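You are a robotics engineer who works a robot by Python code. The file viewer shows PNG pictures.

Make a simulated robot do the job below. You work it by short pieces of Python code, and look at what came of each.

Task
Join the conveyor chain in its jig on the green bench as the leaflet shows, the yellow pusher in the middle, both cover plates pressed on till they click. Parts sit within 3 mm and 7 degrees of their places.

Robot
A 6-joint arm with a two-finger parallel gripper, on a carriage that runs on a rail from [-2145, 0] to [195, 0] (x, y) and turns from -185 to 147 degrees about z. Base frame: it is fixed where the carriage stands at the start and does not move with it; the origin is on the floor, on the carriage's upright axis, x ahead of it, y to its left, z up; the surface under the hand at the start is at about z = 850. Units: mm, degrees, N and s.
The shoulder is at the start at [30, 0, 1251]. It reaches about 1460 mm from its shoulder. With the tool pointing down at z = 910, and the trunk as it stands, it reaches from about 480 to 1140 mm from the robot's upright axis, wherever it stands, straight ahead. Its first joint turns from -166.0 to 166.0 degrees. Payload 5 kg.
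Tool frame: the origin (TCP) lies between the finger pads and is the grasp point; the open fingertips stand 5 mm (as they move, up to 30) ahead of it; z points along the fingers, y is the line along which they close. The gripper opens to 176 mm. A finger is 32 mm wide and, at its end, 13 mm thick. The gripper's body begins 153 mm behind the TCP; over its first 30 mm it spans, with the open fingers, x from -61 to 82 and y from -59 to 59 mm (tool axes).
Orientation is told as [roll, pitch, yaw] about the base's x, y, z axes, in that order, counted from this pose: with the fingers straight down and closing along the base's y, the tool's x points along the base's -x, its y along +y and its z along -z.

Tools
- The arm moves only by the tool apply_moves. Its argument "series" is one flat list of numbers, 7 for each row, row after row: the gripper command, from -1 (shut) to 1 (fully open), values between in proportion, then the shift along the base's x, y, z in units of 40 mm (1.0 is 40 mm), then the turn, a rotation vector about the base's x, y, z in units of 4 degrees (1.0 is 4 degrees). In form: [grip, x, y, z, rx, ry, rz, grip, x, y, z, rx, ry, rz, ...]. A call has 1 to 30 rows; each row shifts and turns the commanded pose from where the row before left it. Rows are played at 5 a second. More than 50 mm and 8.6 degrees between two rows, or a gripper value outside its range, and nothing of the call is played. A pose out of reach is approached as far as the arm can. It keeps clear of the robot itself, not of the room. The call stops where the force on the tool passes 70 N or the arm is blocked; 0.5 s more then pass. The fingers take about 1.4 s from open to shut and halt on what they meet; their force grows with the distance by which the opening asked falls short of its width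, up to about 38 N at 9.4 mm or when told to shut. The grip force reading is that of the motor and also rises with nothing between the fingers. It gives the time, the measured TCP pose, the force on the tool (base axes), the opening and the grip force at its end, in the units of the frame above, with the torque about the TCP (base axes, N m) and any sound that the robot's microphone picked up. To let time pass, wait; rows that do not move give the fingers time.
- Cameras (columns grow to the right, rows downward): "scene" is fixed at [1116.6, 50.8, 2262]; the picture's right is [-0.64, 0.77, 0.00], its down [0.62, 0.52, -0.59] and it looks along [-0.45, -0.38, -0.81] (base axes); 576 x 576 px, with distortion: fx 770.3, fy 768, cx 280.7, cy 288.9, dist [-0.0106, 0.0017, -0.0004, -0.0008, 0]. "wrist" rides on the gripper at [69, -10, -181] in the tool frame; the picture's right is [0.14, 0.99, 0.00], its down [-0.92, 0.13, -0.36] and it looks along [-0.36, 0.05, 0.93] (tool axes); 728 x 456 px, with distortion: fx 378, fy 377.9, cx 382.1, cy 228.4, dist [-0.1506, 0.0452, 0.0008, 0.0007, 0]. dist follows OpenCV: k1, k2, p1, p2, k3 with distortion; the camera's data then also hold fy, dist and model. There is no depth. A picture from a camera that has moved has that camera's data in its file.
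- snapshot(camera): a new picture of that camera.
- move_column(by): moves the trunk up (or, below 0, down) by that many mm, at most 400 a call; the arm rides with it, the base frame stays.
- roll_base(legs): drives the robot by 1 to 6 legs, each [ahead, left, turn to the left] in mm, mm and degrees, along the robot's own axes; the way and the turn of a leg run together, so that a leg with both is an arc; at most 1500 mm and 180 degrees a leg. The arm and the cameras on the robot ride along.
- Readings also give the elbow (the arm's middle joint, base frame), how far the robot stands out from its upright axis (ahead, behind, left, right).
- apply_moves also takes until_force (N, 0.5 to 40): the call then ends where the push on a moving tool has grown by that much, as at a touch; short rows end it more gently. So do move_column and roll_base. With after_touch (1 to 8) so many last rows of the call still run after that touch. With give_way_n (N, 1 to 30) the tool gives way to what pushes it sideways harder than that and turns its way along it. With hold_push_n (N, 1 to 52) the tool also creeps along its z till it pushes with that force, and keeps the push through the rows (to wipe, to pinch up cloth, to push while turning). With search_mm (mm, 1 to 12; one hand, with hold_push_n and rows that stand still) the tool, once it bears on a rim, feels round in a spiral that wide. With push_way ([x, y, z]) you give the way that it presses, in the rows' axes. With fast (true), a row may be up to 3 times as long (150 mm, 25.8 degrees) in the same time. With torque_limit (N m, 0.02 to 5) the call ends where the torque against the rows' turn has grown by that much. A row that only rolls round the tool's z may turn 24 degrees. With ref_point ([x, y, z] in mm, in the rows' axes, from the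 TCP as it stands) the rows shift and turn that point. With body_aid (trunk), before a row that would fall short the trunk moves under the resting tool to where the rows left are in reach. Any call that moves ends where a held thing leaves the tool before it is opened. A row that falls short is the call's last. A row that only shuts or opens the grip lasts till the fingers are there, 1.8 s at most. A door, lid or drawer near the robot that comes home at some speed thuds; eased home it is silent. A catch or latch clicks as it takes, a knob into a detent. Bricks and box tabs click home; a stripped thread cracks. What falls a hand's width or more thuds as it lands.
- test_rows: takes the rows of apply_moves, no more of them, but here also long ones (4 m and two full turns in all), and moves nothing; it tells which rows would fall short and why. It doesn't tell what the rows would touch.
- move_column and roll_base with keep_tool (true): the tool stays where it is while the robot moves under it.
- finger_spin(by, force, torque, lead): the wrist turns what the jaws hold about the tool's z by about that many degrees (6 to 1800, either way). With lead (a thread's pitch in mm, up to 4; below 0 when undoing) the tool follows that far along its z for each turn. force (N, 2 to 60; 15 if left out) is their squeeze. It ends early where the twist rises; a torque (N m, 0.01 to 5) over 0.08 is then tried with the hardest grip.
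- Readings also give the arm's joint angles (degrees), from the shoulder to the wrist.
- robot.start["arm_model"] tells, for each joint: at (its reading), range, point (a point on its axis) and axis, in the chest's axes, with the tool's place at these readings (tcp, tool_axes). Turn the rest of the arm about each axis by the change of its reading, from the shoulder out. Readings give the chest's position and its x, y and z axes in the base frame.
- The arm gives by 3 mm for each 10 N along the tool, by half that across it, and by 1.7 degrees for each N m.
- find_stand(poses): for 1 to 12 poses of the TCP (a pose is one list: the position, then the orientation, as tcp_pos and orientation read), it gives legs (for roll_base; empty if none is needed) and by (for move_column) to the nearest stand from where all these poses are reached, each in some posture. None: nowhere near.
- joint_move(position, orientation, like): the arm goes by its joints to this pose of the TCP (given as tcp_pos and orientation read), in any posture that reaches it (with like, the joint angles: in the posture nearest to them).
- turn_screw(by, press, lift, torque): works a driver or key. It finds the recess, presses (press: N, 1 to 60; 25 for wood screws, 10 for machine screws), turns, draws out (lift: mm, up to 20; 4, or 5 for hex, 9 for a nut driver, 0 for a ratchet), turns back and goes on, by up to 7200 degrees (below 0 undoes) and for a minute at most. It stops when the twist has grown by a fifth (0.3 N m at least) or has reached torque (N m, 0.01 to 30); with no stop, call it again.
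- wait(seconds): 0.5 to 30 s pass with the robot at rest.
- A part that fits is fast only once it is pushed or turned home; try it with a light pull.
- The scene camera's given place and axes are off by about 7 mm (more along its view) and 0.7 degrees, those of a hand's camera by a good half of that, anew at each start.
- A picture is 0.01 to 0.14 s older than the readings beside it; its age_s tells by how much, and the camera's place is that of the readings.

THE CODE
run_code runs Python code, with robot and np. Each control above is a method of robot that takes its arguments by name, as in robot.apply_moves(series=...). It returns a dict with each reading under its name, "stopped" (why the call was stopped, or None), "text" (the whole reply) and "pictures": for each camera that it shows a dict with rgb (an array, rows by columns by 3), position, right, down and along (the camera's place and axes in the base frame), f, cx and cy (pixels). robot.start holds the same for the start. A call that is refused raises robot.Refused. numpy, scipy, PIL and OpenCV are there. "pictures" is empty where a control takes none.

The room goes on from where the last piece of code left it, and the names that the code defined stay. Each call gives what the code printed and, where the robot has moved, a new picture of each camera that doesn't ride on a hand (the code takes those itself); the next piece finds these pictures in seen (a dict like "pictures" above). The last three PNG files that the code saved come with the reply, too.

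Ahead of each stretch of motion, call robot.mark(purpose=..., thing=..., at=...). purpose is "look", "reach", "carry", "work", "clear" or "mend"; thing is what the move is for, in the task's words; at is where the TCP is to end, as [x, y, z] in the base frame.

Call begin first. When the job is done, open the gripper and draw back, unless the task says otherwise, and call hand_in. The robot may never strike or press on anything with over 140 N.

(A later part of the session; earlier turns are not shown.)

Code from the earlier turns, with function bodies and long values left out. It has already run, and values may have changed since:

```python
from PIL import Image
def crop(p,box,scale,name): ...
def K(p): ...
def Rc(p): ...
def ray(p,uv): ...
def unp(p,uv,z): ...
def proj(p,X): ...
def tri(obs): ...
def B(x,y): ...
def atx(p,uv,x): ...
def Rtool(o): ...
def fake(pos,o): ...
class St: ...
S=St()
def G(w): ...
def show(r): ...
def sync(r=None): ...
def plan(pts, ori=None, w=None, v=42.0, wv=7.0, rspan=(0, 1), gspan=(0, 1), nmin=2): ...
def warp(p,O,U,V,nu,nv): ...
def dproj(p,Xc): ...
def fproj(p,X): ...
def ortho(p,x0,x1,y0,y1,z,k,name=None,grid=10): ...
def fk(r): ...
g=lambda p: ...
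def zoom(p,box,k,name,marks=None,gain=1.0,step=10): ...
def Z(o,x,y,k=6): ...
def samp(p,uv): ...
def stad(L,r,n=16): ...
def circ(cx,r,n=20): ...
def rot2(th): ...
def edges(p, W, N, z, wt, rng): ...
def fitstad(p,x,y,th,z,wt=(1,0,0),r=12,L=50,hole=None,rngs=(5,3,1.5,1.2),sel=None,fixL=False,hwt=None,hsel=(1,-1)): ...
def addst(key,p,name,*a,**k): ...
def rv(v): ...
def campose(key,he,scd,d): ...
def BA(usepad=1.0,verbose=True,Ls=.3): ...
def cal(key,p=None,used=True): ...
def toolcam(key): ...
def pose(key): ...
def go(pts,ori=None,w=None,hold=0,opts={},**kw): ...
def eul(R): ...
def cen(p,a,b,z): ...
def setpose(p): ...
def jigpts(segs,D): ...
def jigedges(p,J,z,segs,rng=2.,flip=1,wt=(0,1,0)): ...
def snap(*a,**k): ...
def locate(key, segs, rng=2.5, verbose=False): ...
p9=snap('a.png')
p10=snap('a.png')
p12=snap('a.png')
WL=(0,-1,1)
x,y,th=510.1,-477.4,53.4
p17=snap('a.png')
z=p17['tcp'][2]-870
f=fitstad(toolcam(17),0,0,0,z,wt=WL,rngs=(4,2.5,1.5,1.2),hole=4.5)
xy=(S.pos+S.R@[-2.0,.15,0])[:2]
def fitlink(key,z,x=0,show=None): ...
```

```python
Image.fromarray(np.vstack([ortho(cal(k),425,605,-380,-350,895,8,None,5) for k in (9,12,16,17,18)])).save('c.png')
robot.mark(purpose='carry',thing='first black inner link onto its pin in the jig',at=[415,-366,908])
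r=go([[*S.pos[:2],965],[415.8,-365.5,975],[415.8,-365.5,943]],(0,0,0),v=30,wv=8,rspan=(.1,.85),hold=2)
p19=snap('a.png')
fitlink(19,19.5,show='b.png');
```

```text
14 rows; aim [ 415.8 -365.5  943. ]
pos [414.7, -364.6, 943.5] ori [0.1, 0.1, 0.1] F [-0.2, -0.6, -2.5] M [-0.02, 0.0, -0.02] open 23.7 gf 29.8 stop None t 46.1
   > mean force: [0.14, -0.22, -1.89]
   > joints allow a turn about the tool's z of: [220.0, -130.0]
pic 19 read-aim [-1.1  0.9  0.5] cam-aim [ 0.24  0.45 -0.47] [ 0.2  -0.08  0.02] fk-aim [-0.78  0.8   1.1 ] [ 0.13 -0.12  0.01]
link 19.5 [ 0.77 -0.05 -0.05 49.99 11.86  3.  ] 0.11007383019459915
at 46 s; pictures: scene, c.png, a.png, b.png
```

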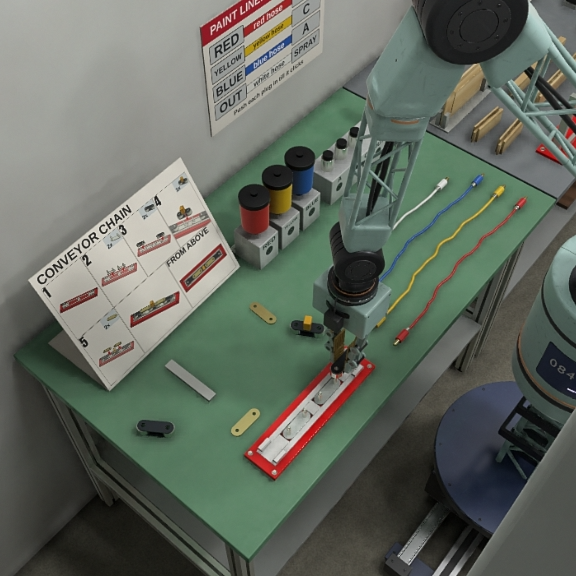

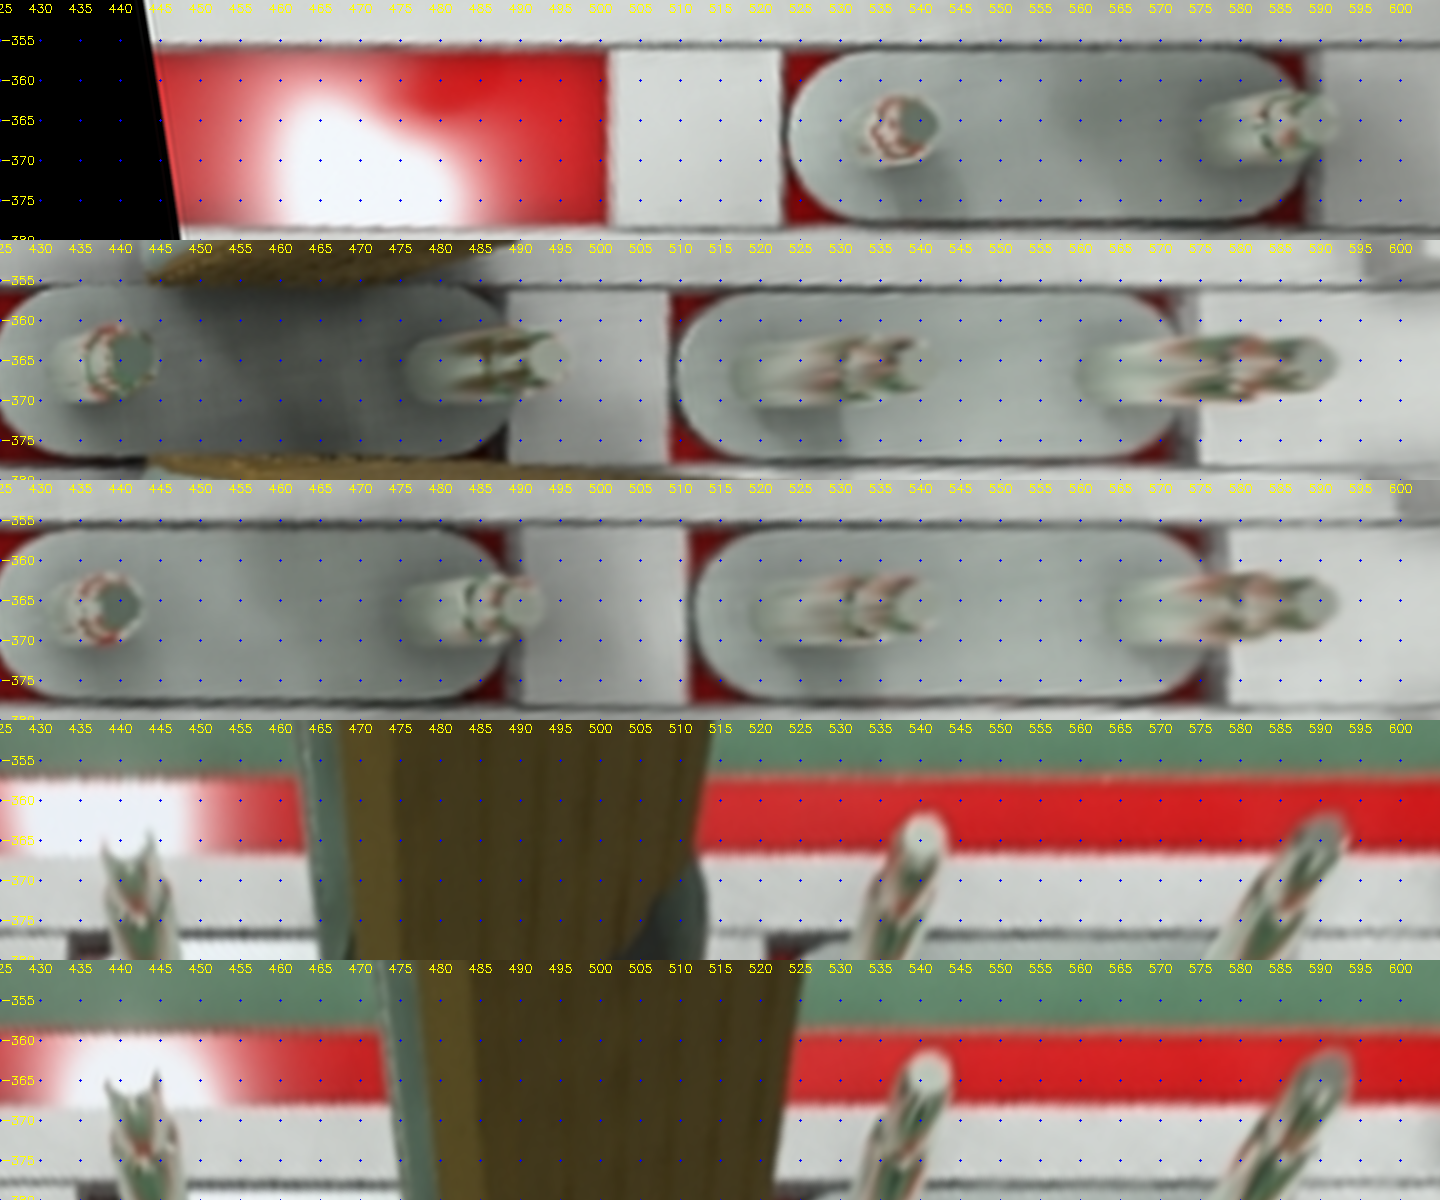

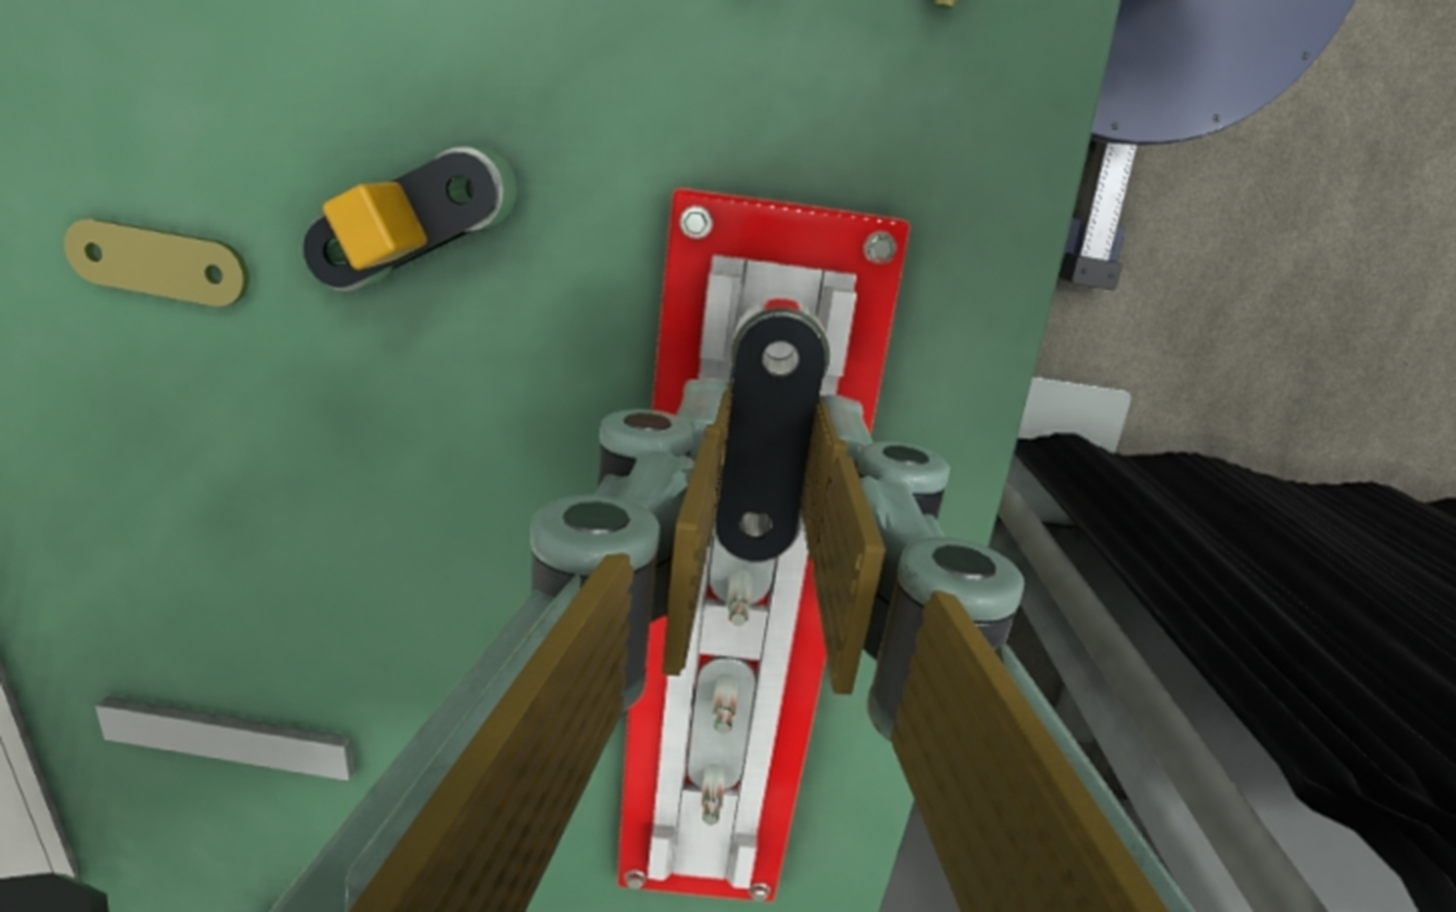

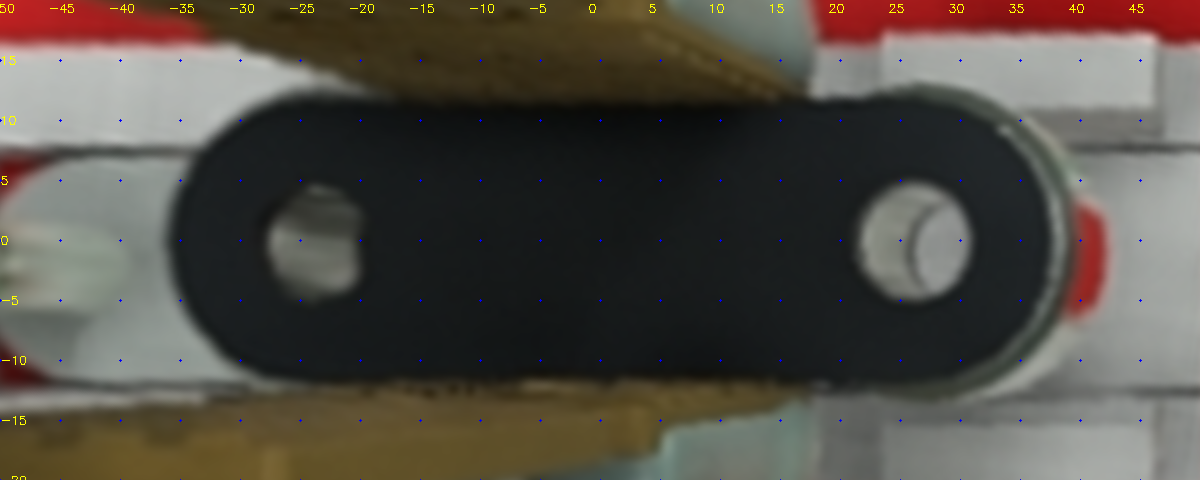

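```python
PIN=np.array([[439.7,-365.8],[489.7,-365.8],[539.65,-365.4],[589.65,-365.4]])
segE=[('hw',sg,a,a+25) for sg in (1,-1) for a in (20,50,80)]+[('hw',1,-50,-25),('end',-1,-10,10),('mid',1,-11,-4),('mid',1,5,12)]+[('hw',sg,-144.5,-140) for sg in (1,-1)]
t,R=locate(19,segE,verbose=True)
H=np.array([.9-25,-.05,41]);c=t+R@H;print(c,PIN[0]-c[:2])
Image.fromarray(np.vstack([ortho(cal(19),360,605,-395,-335,z,6,None,5) for z in (895,867)])).save('a.png')
```

```text
[('hw', 1, np.float64(0.21)), ('hw', 1, np.float64(0.29)), ('hw', 1, np.float64(0.06)), ('hw', -1, np.float64(-0.13)), ('hw', -1, np.float64(-0.16)), ('hw', -1, np.float64(-0.09)), ('hw', 1, np.float64(-0.02)), ('end', -1, np.float64(0.26)), ('mid', 1, np.float64(0.0)), ('mid', 1, np.float64(-0.24)), ('hw', 1, np.float64(0.08)), ('hw', -1, np.float64(-0.06))]
TCP [ 414.09 -365.71  943.23] ori [ 0.15 -0.    0.01] d [-1.28 -0.89  0.21 -0.   -0.01 -0.06] true-aim [-1.71 -0.21  0.23] maxres 0.28720635242431314
[ 438.19 -365.66  902.23] [ 1.51 -0.14]
at 46 s; pictures: a.png
```

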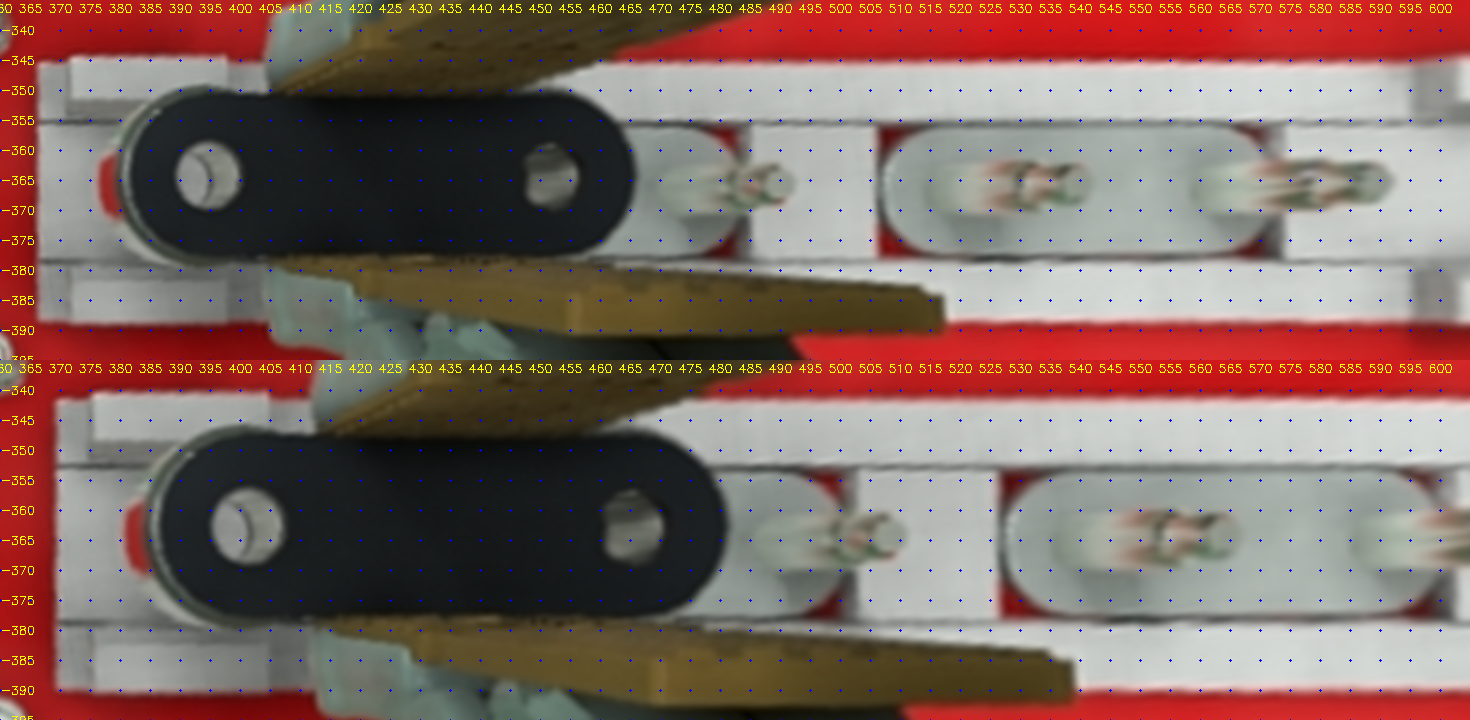

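```python
xy=S.pos[:2]+[1.2,-.1]
r=go([[*xy,940],[*xy,937],[*xy,911]],v=3.2,opts=dict(until_force=6))
if not r['stopped']: r=go([*xy,904],v=1.2,opts=dict(until_force=5))
p20=snap('a.png')
fitlink(20,19.5,show='b.png');
```

```text
14 rows; aim [ 417.  -365.6  911. ]
pos [416.0, -365.0, 910.1] ori [0.1, 0.1, 0.0] F [-0.5, 0.3, -1.4] M [-0.02, 0.02, 0.02] open 23.7 gf 29.0 stop None t 49.2
   > joints allow a turn about the tool's z of: [230.0, -140.0]
8 rows; aim [ 417.  -365.6  906.5]
pos [416.5, -364.9, 906.5] ori [0.1, 0.0, 0.1] F [0.4, 0.5, -0.1] M [0.02, -0.06, 0.02] open 23.7 gf 29.8 stop stopped in row 7: the force on the tool changed by as much as was asked; the commanded pose now lies on the row's line, as far along as the tool got t 51.0
   > joints allow a turn about the tool's z of: [230.0, -140.0]
   > stopped in row 7: the force on the tool changed by as much as was asked; the commanded pose now lies on the row's line, as far along as the tool got
pic 20 read-aim [-0.5  0.7  0. ] cam-aim [ 0.26 -1.01 -0.22] [ 0.13 -0.04 -0.1 ] fk-aim [-1.04  1.26  1.44] [ 0.13 -0.12  0.01]
link 19.5 [ 0.8  -0.05  0.   50.07 11.82  3.  ] 0.1021529098268763
at 51 s; pictures: scene, a.png, b.png
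```

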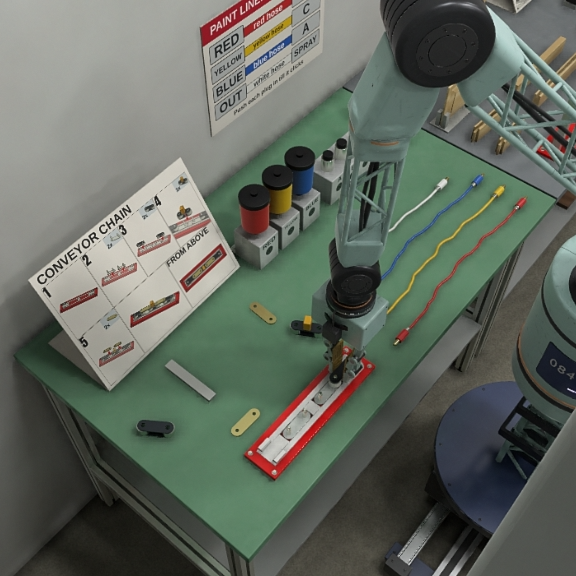

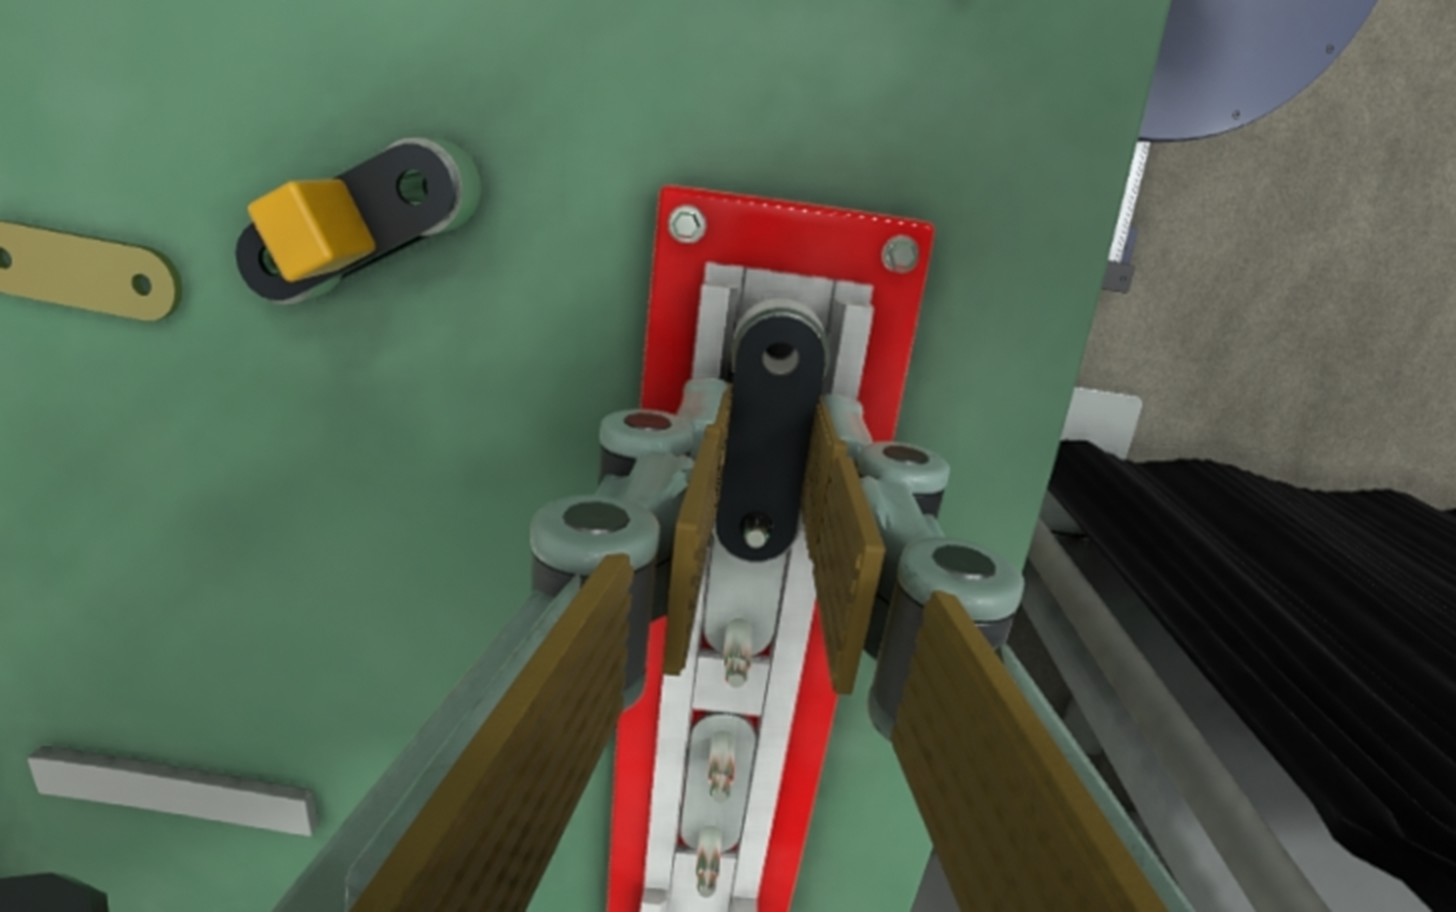

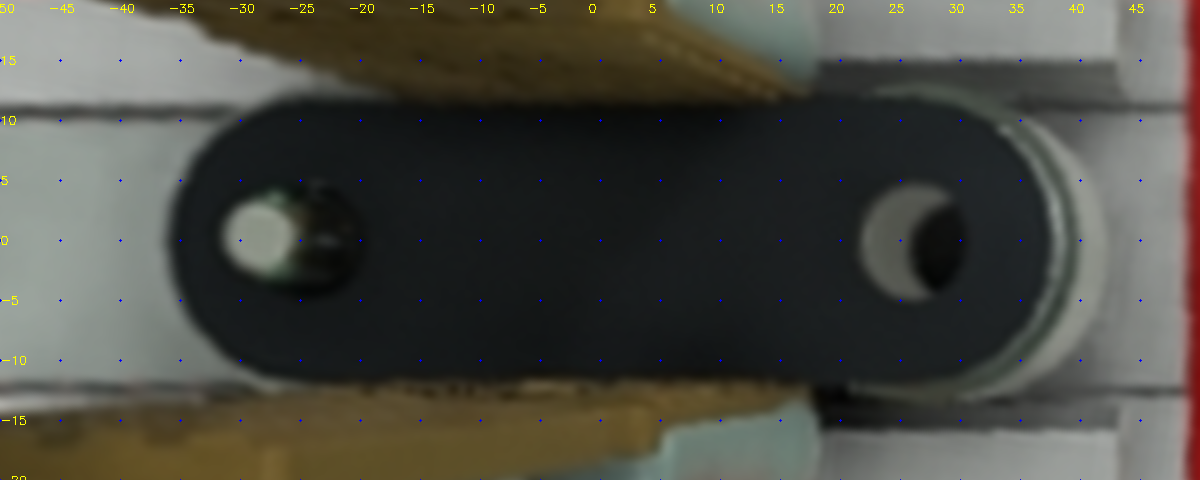

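```python
robot.mark(purpose='clear',thing='first black inner link',at=[417,-366,935])
r=go(S.pos,w=38,gspan=(0,.5),hold=1)
x,y,th=750.3,-579.5,-52.7
robot.mark(purpose='reach',thing='second black inner link',at=[750,-580,891])
r=go([S.pos+[0,0,25],S.pos+[0,0,60],[x+.6,y,960],[x+.6,y,908]],(0,0,th),hold=2,rspan=(.1,.9))
p21=snap('a.png')
z=p21['tcp'][2]-871
fitlink(21,z,show='b.png');
```

```text
3 rows; aim [ 417.  -365.6  906.5]
pos [416.5, -364.9, 906.5] ori [0.1, 0.1, 0.1] F [0.2, 0.1, 0.4] M [-0.03, -0.01, -0.01] open 38.0 gf 0.1 stop None t 51.9
   > mean force: [0.06, -0.1, 0.02]
   > joints allow a turn about the tool's z of: [230.0, -140.0]
17 rows; aim [ 750.9 -579.5  908. ]
pos [749.5, -577.6, 908.3] ori [-0.1, 0.0, -53.0] F [-0.3, 0.3, 0.1] M [-0.01, -0.04, 0.0] open 38.0 gf 0.1 stop None t 55.4
   > mean force: [-0.06, 0.17, -0.49]
   > joints allow a turn about the tool's z of: [150.0, -180.0]
pic 21 read-aim [-1.4  1.9  0.3] cam-aim [-0.83  1.33 -0.34] [ -0.08   0.02 -52.87] fk-aim [-1.78  1.74  1.73] [ -0.01   0.   -52.9 ]
link 36.97835132734963 [-0.42  2.37  2.95 49.33 12.07  3.  ] 0.11155617560203446
at 55 s; pictures: scene, a.png, b.png
```

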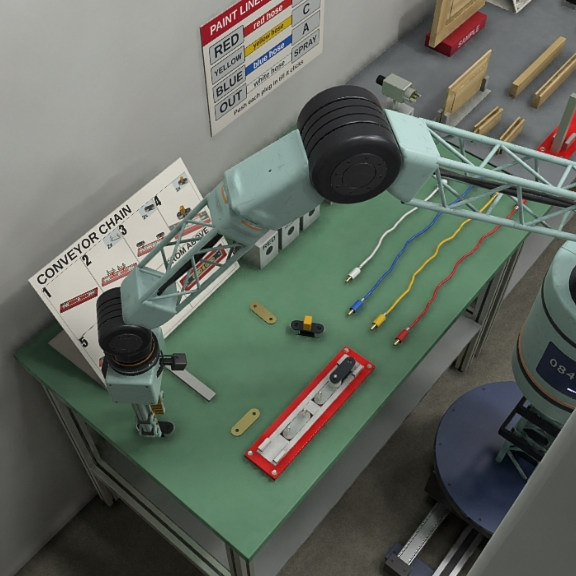

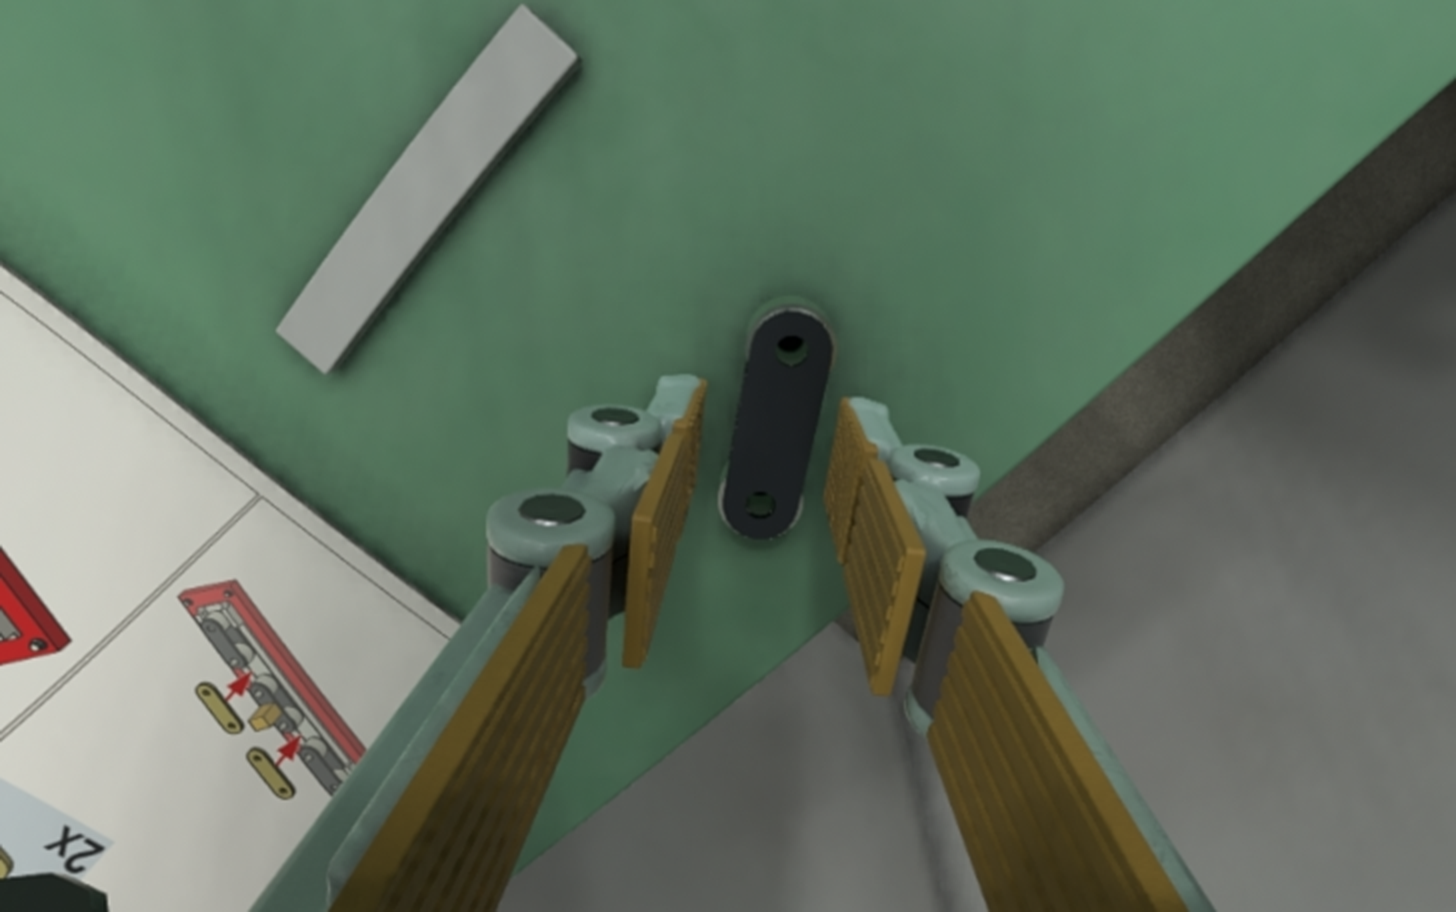

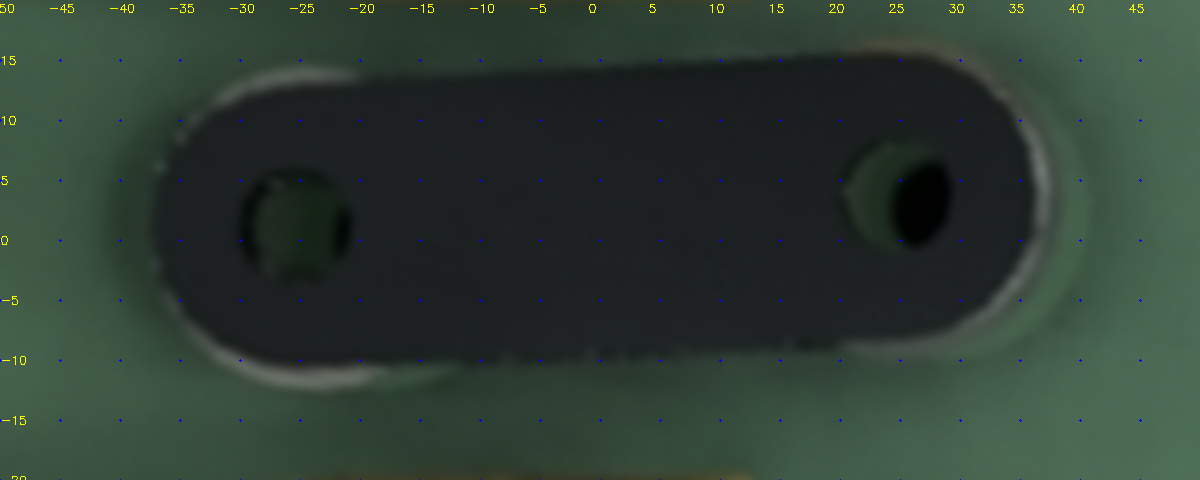

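```python
xy=(S.pos+S.R@[-.4,2.4,0])[:2]
r=go([[*xy,901],[*xy,891.5]],(0,0,-52.7-2.9),v=10)
r=go(S.pos,w=15,gspan=(0,.5),hold=2)
p22=snap();q=fitlink(22,20,show='c.png')
assert 23<r['opening']<24.5 and abs(q[0])<3 and abs(q[2])<1
robot.mark(purpose='carry',thing='second black inner link onto its pin in the jig',at=[615,-365,907])
X=614.65+q[0]+1.0
r=go([[*S.pos[:2],965],[X,-365.2,975],[X,-365.2,943]],(0,0,0),v=36,wv=8,rspan=(.1,.85),hold=2)
p23=snap('a.png')
q=fitlink(23,20,show='b.png');
segR=[('hw',sg,a,a+25) for sg in (1,-1) for a in (-10,20,50)]+[('mid',-1,-11,-4),('mid',-1,5,12),('mid',1,-11,-4),('mid',1,5,12)]
t,R=locate(23,segR,verbose=True)
H=np.array([q[0]+25,q[1],41]);c=t+R@H;print(c,PIN[3]-c[:2])
```

```text
2 rows; aim [ 753.05 -578.36  891.5 ]
pos [751.4, -577.4, 892.5] ori [0.0, 0.0, -55.5] F [0.2, -0.1, 0.5] M [-0.05, -0.02, 0.0] open 38.0 gf 0.0 stop None t 56.3
   > joints allow a turn about the tool's z of: [150.0, -190.0]
4 rows; aim [ 753.05 -578.36  891.5 ]
pos [751.4, -577.4, 892.9] ori [0.0, -0.1, -55.5] F [0.8, -0.2, 0.2] M [-0.02, -0.01, -0.01] open 24.1 gf 30.5 stop None t 57.6
   > mean force: [0.08, 0.2, 0.29]
   > joints allow a turn about the tool's z of: [150.0, -190.0]
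pic 22 read-aim [-1.65  0.96  1.4 ] cam-aim [-0.37  0.46  1.79] [  0.04   0.02 -55.51] fk-aim [-1.88  1.03  2.32] [ -0.01   0.   -55.5 ]
link 20 [ 0.94 -0.14  0.11 49.7  11.77  3.  ] 0.09241512843238198
15 rows; aim [ 616.59 -365.2   943.  ]
pos [615.6, -363.2, 942.2] ori [0.1, -0.1, -0.2] F [-0.3, 0.2, -1.4] M [0.01, 0.0, -0.02] open 24.1 gf 30.2 stop None t 60.9
   > mean force: [-0.09, -0.41, -1.74]
   > joints allow a turn about the tool's z of: [200.0, -140.0]
pic 23 read-aim [-0.99  2.   -0.8 ] cam-aim [-1.22  1.82 -0.54] [ 0.1   0.05 -0.07] fk-aim [-1.53  2.6   1.79] [ 0.13 -0.07 -0.07]
link 20 [ 2.19 -0.07  0.35 51.92 11.79  3.  ] 0.10275480036676221
[('hw', 1, np.float64(0.01)), ('hw', 1, np.float64(0.03)), ('hw', 1, np.float64(0.05)), ('hw', -1, np.float64(-0.02)), ('hw', -1, np.float64(0.0)), ('hw', -1, np.float64(-0.07)), ('mid', -1, np.float64(0.15)), ('mid', -1, np.float64(1.19)), ('mid', 1, np.float64(-0.28)), ('mid', 1, np.float64(-0.2))]
TCP [ 614.92 -364.22  942.46] ori [ 0.1  -0.01 -0.09] d [-0.56 -0.93  0.13 -0.    0.01  0.05] true-aim [-1.67  0.98 -0.54] maxres 1.18944383070858
[ 587.74 -364.17  901.46] [ 1.91 -1.23]
at 61 s; pictures: scene, c.png, a.png, b.png
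```

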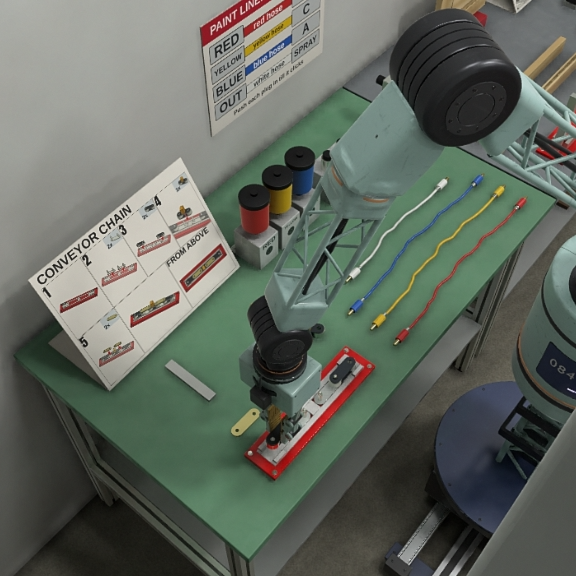

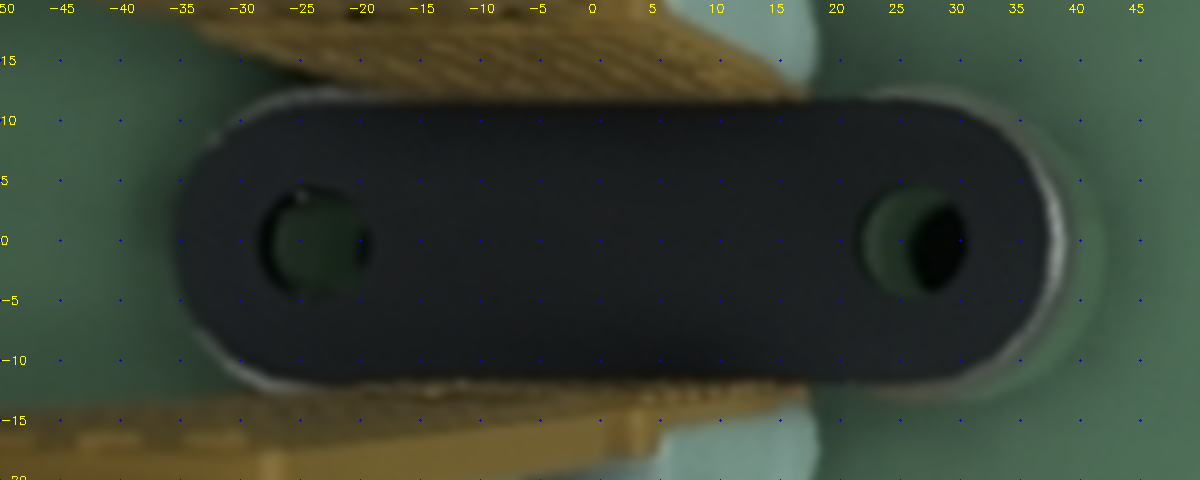

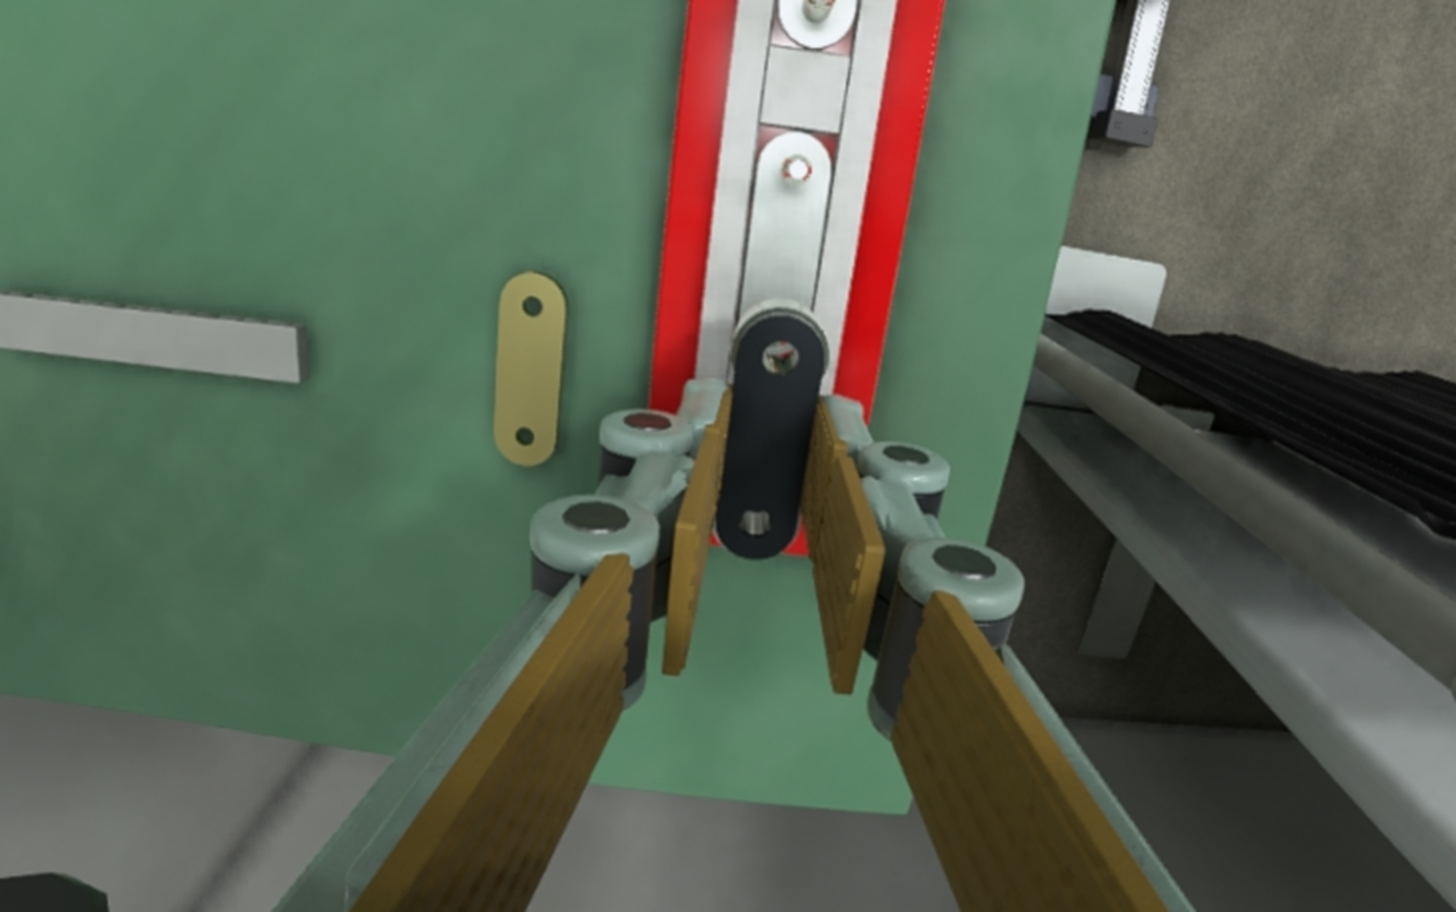

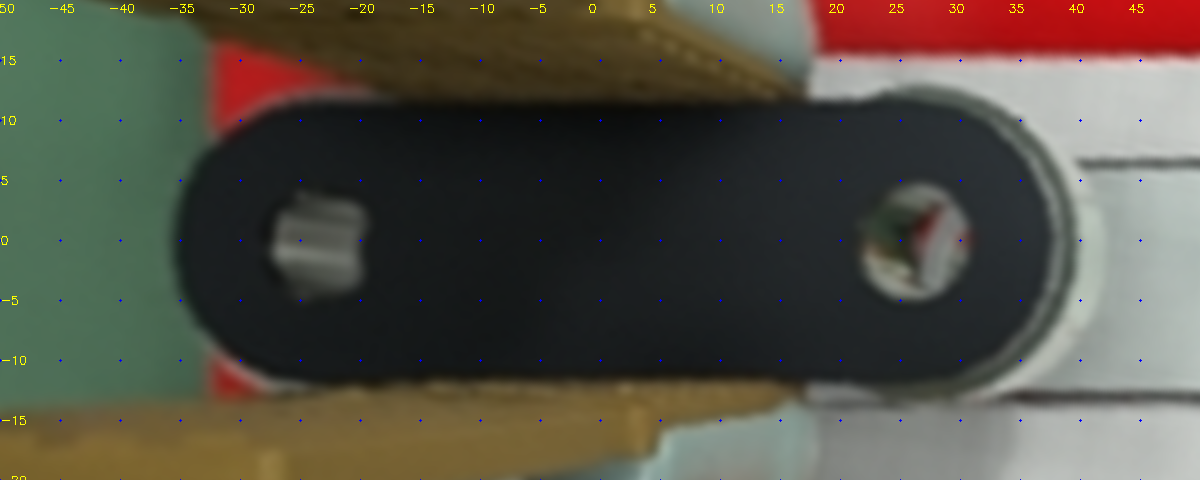

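```python
p3tip=unp(cal(23),(797/2-.25,169/2-.25),895);print(p3tip)
H=np.array([25.9,-.1,42.5]);c=t+R@H;d=p3tip[:2]+[50,0]-c[:2];print(d)
assert np.abs(d).max()<2
xy=S.pos[:2]+d*.85
r=go([[*xy,941],[*xy,938],[*xy,912]],v=3.2,opts=dict(until_force=6))
if not r['stopped']: r=go([*xy,905],v=1.2,opts=dict(until_force=5))
p24=snap('a.png')
fitlink(24,21,show='b.png');
```

```text
[ 539.56 -365.72  895.  ]
[ 0.53 -1.51]
14 rows; aim [ 617.04 -366.48  912.  ]
pos [616.9, -366.4, 911.6] ori [0.1, -0.1, -0.2] F [0.1, -0.2, -1.3] M [0.01, -0.01, 0.02] open 24.1 gf 30.5 stop None t 64.1
   > joints allow a turn about the tool's z of: [200.0, -140.0]
8 rows; aim [ 617.04 -366.48  909.4 ]
pos [615.8, -365.9, 909.4] ori [0.1, -0.1, -0.2] F [0.0, -0.5, -0.5] M [-0.03, 0.01, -0.03] open 24.1 gf 30.1 stop stopped in row 7: the force on the tool changed by as much as was asked; the commanded pose now lies on the row's line, as far along as the tool got t 66.0
   > joints allow a turn about the tool's z of: [200.0, -140.0]
   > stopped in row 7: the force on the tool changed by as much as was asked; the commanded pose now lies on the row's line, as far along as the tool got
pic 24 read-aim [-1.24  0.58  0.  ] cam-aim [ 0.19 -0.16 -1.96] [-0.01 -0.03 -0.08] fk-aim [-0.65  1.23  0.23] [ 0.08 -0.05 -0.08]
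link 21 [ 0.68 -0.06  0.16 49.68 11.85  3.  ] 0.0960120542591838
at 66 s; pictures: scene, a.png, b.png
```

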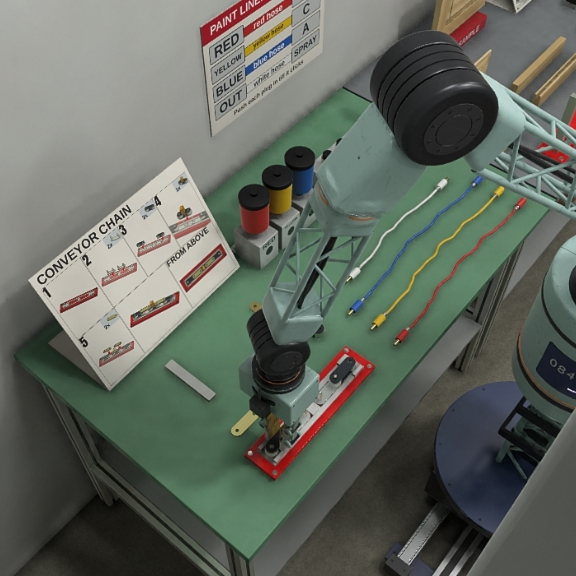

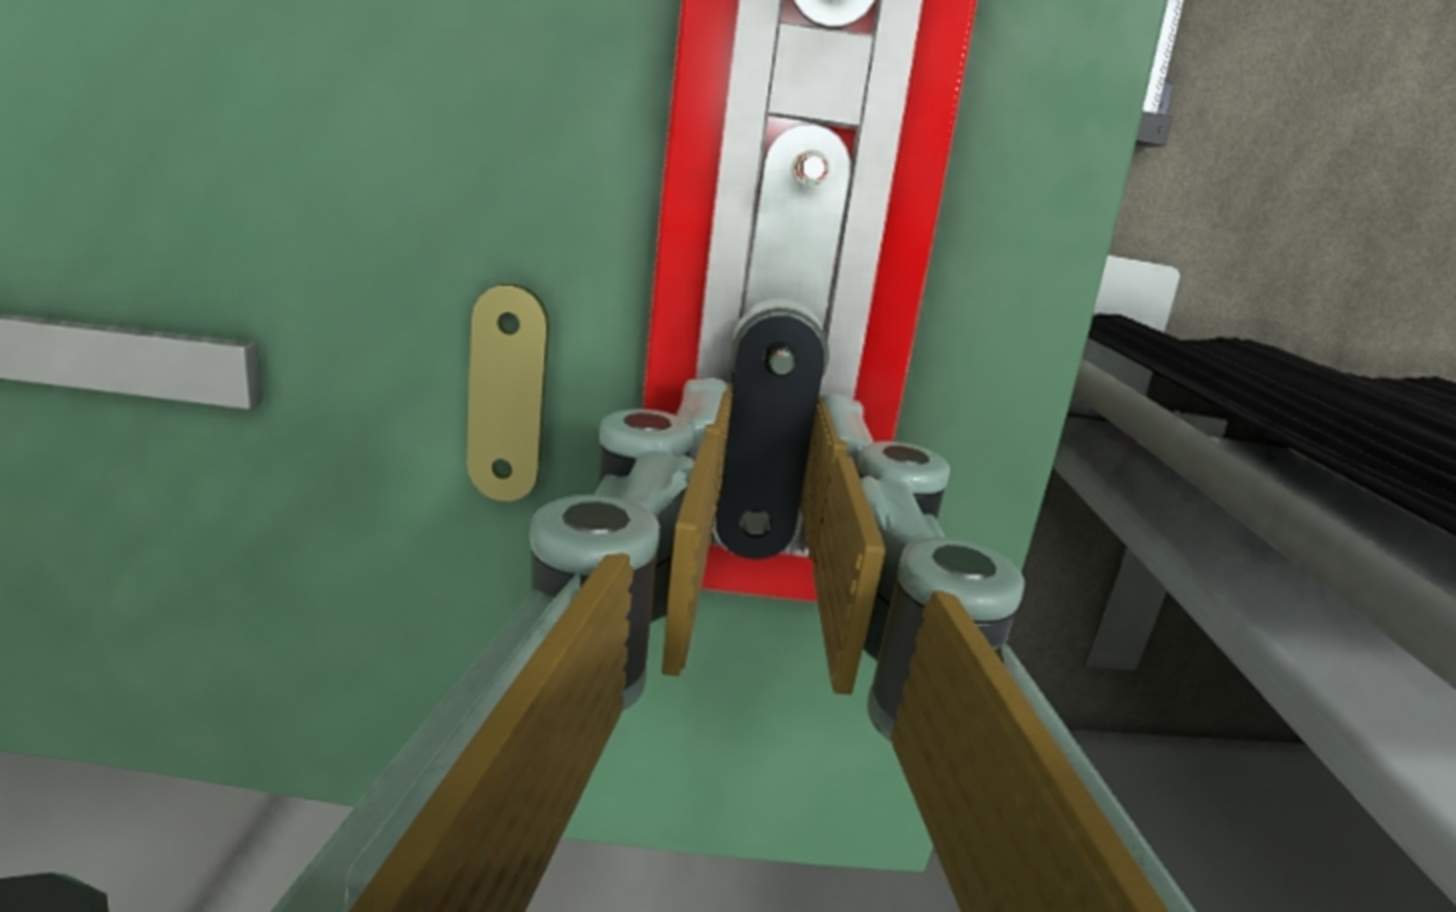

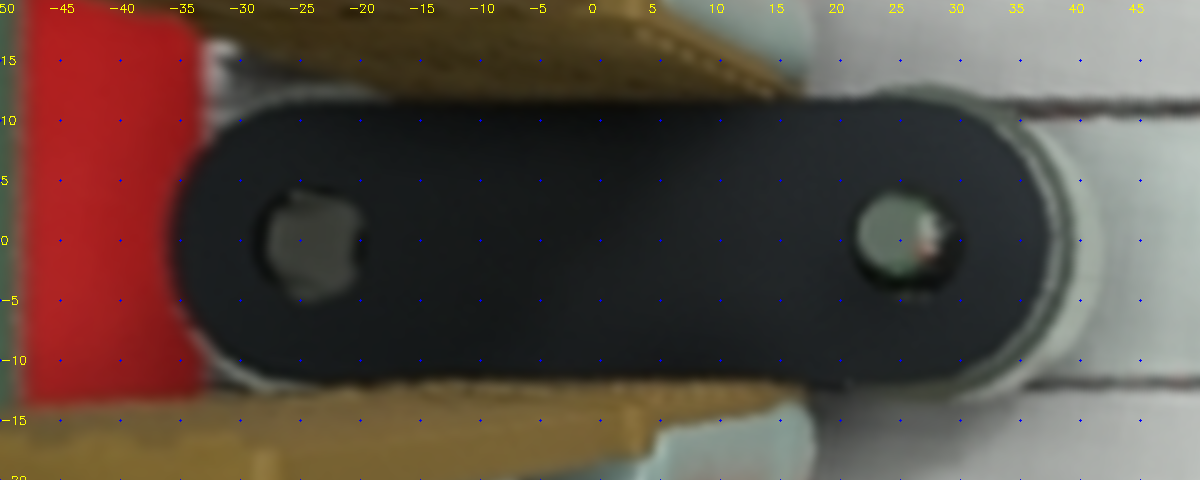

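```python
print(cen(cal(17),(1238/2,203/2),(1108/2,97/2),871),cen(cal(10),(433.3,381.6),(365.3,376.6),871))
robot.mark(purpose='clear',thing='second black inner link',at=[617,-366,935])
r=go(S.pos,w=38,gspan=(0,.5),hold=1)
x,y,th=370.3,-496,-60.4
robot.mark(purpose='reach',thing='yellow pusher link',at=[370,-496,889])
r=go([S.pos+[0,0,25],S.pos+[0,0,60],[x+.6,y-.3,965],[x+.6,y-.3,935],[x+.6,y-.3,908]],(0,0,th),w=42,gspan=(.1,.15),hold=2,rspan=(.1,.8))
p25=snap('a.png')
z=p25['tcp'][2]-871
ortho(toolcam(25),-50,50,-20,20,z,12,'b.png',5);print(z)
```

```text
[np.float64(369.63823397790776), np.float64(-494.3105522397816), np.float64(-60.7274646179946)] [np.float64(372.1730522994993), np.float64(-494.0955049070536), np.float64(-60.43428540069113)]
3 rows; aim [ 617.04 -366.48  909.4 ]
pos [615.8, -366.0, 909.4] ori [0.1, -0.1, -0.2] F [0.1, 0.0, -0.4] M [-0.01, -0.01, 0.02] open 37.9 gf 0.2 stop None t 67.2
   > mean force: [0.11, -0.17, 0.1]
   > joints allow a turn about the tool's z of: [200.0, -140.0]
19 rows; aim [ 370.9 -496.3  908. ]
pos [369.9, -494.5, 906.2] ori [0.0, -0.2, -60.4] F [0.0, -0.7, -0.3] M [0.01, -0.01, 0.01] open 42.2 gf 0.1 stop None t 71.1
   > mean force: [-0.01, -0.31, -0.12]
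   > joints allow a turn about the tool's z of: [170.0, -180.0]
pic 25 read-aim [-1.   1.8 -1.8] cam-aim [ 0.58  0.72 -1.71] [ -0.01  -0.08 -60.39] fk-aim [-0.72  2.51  0.22] [  0.09  -0.09 -60.39]
35.24697159686093
at 71 s; pictures: scene, a.png, b.png
```

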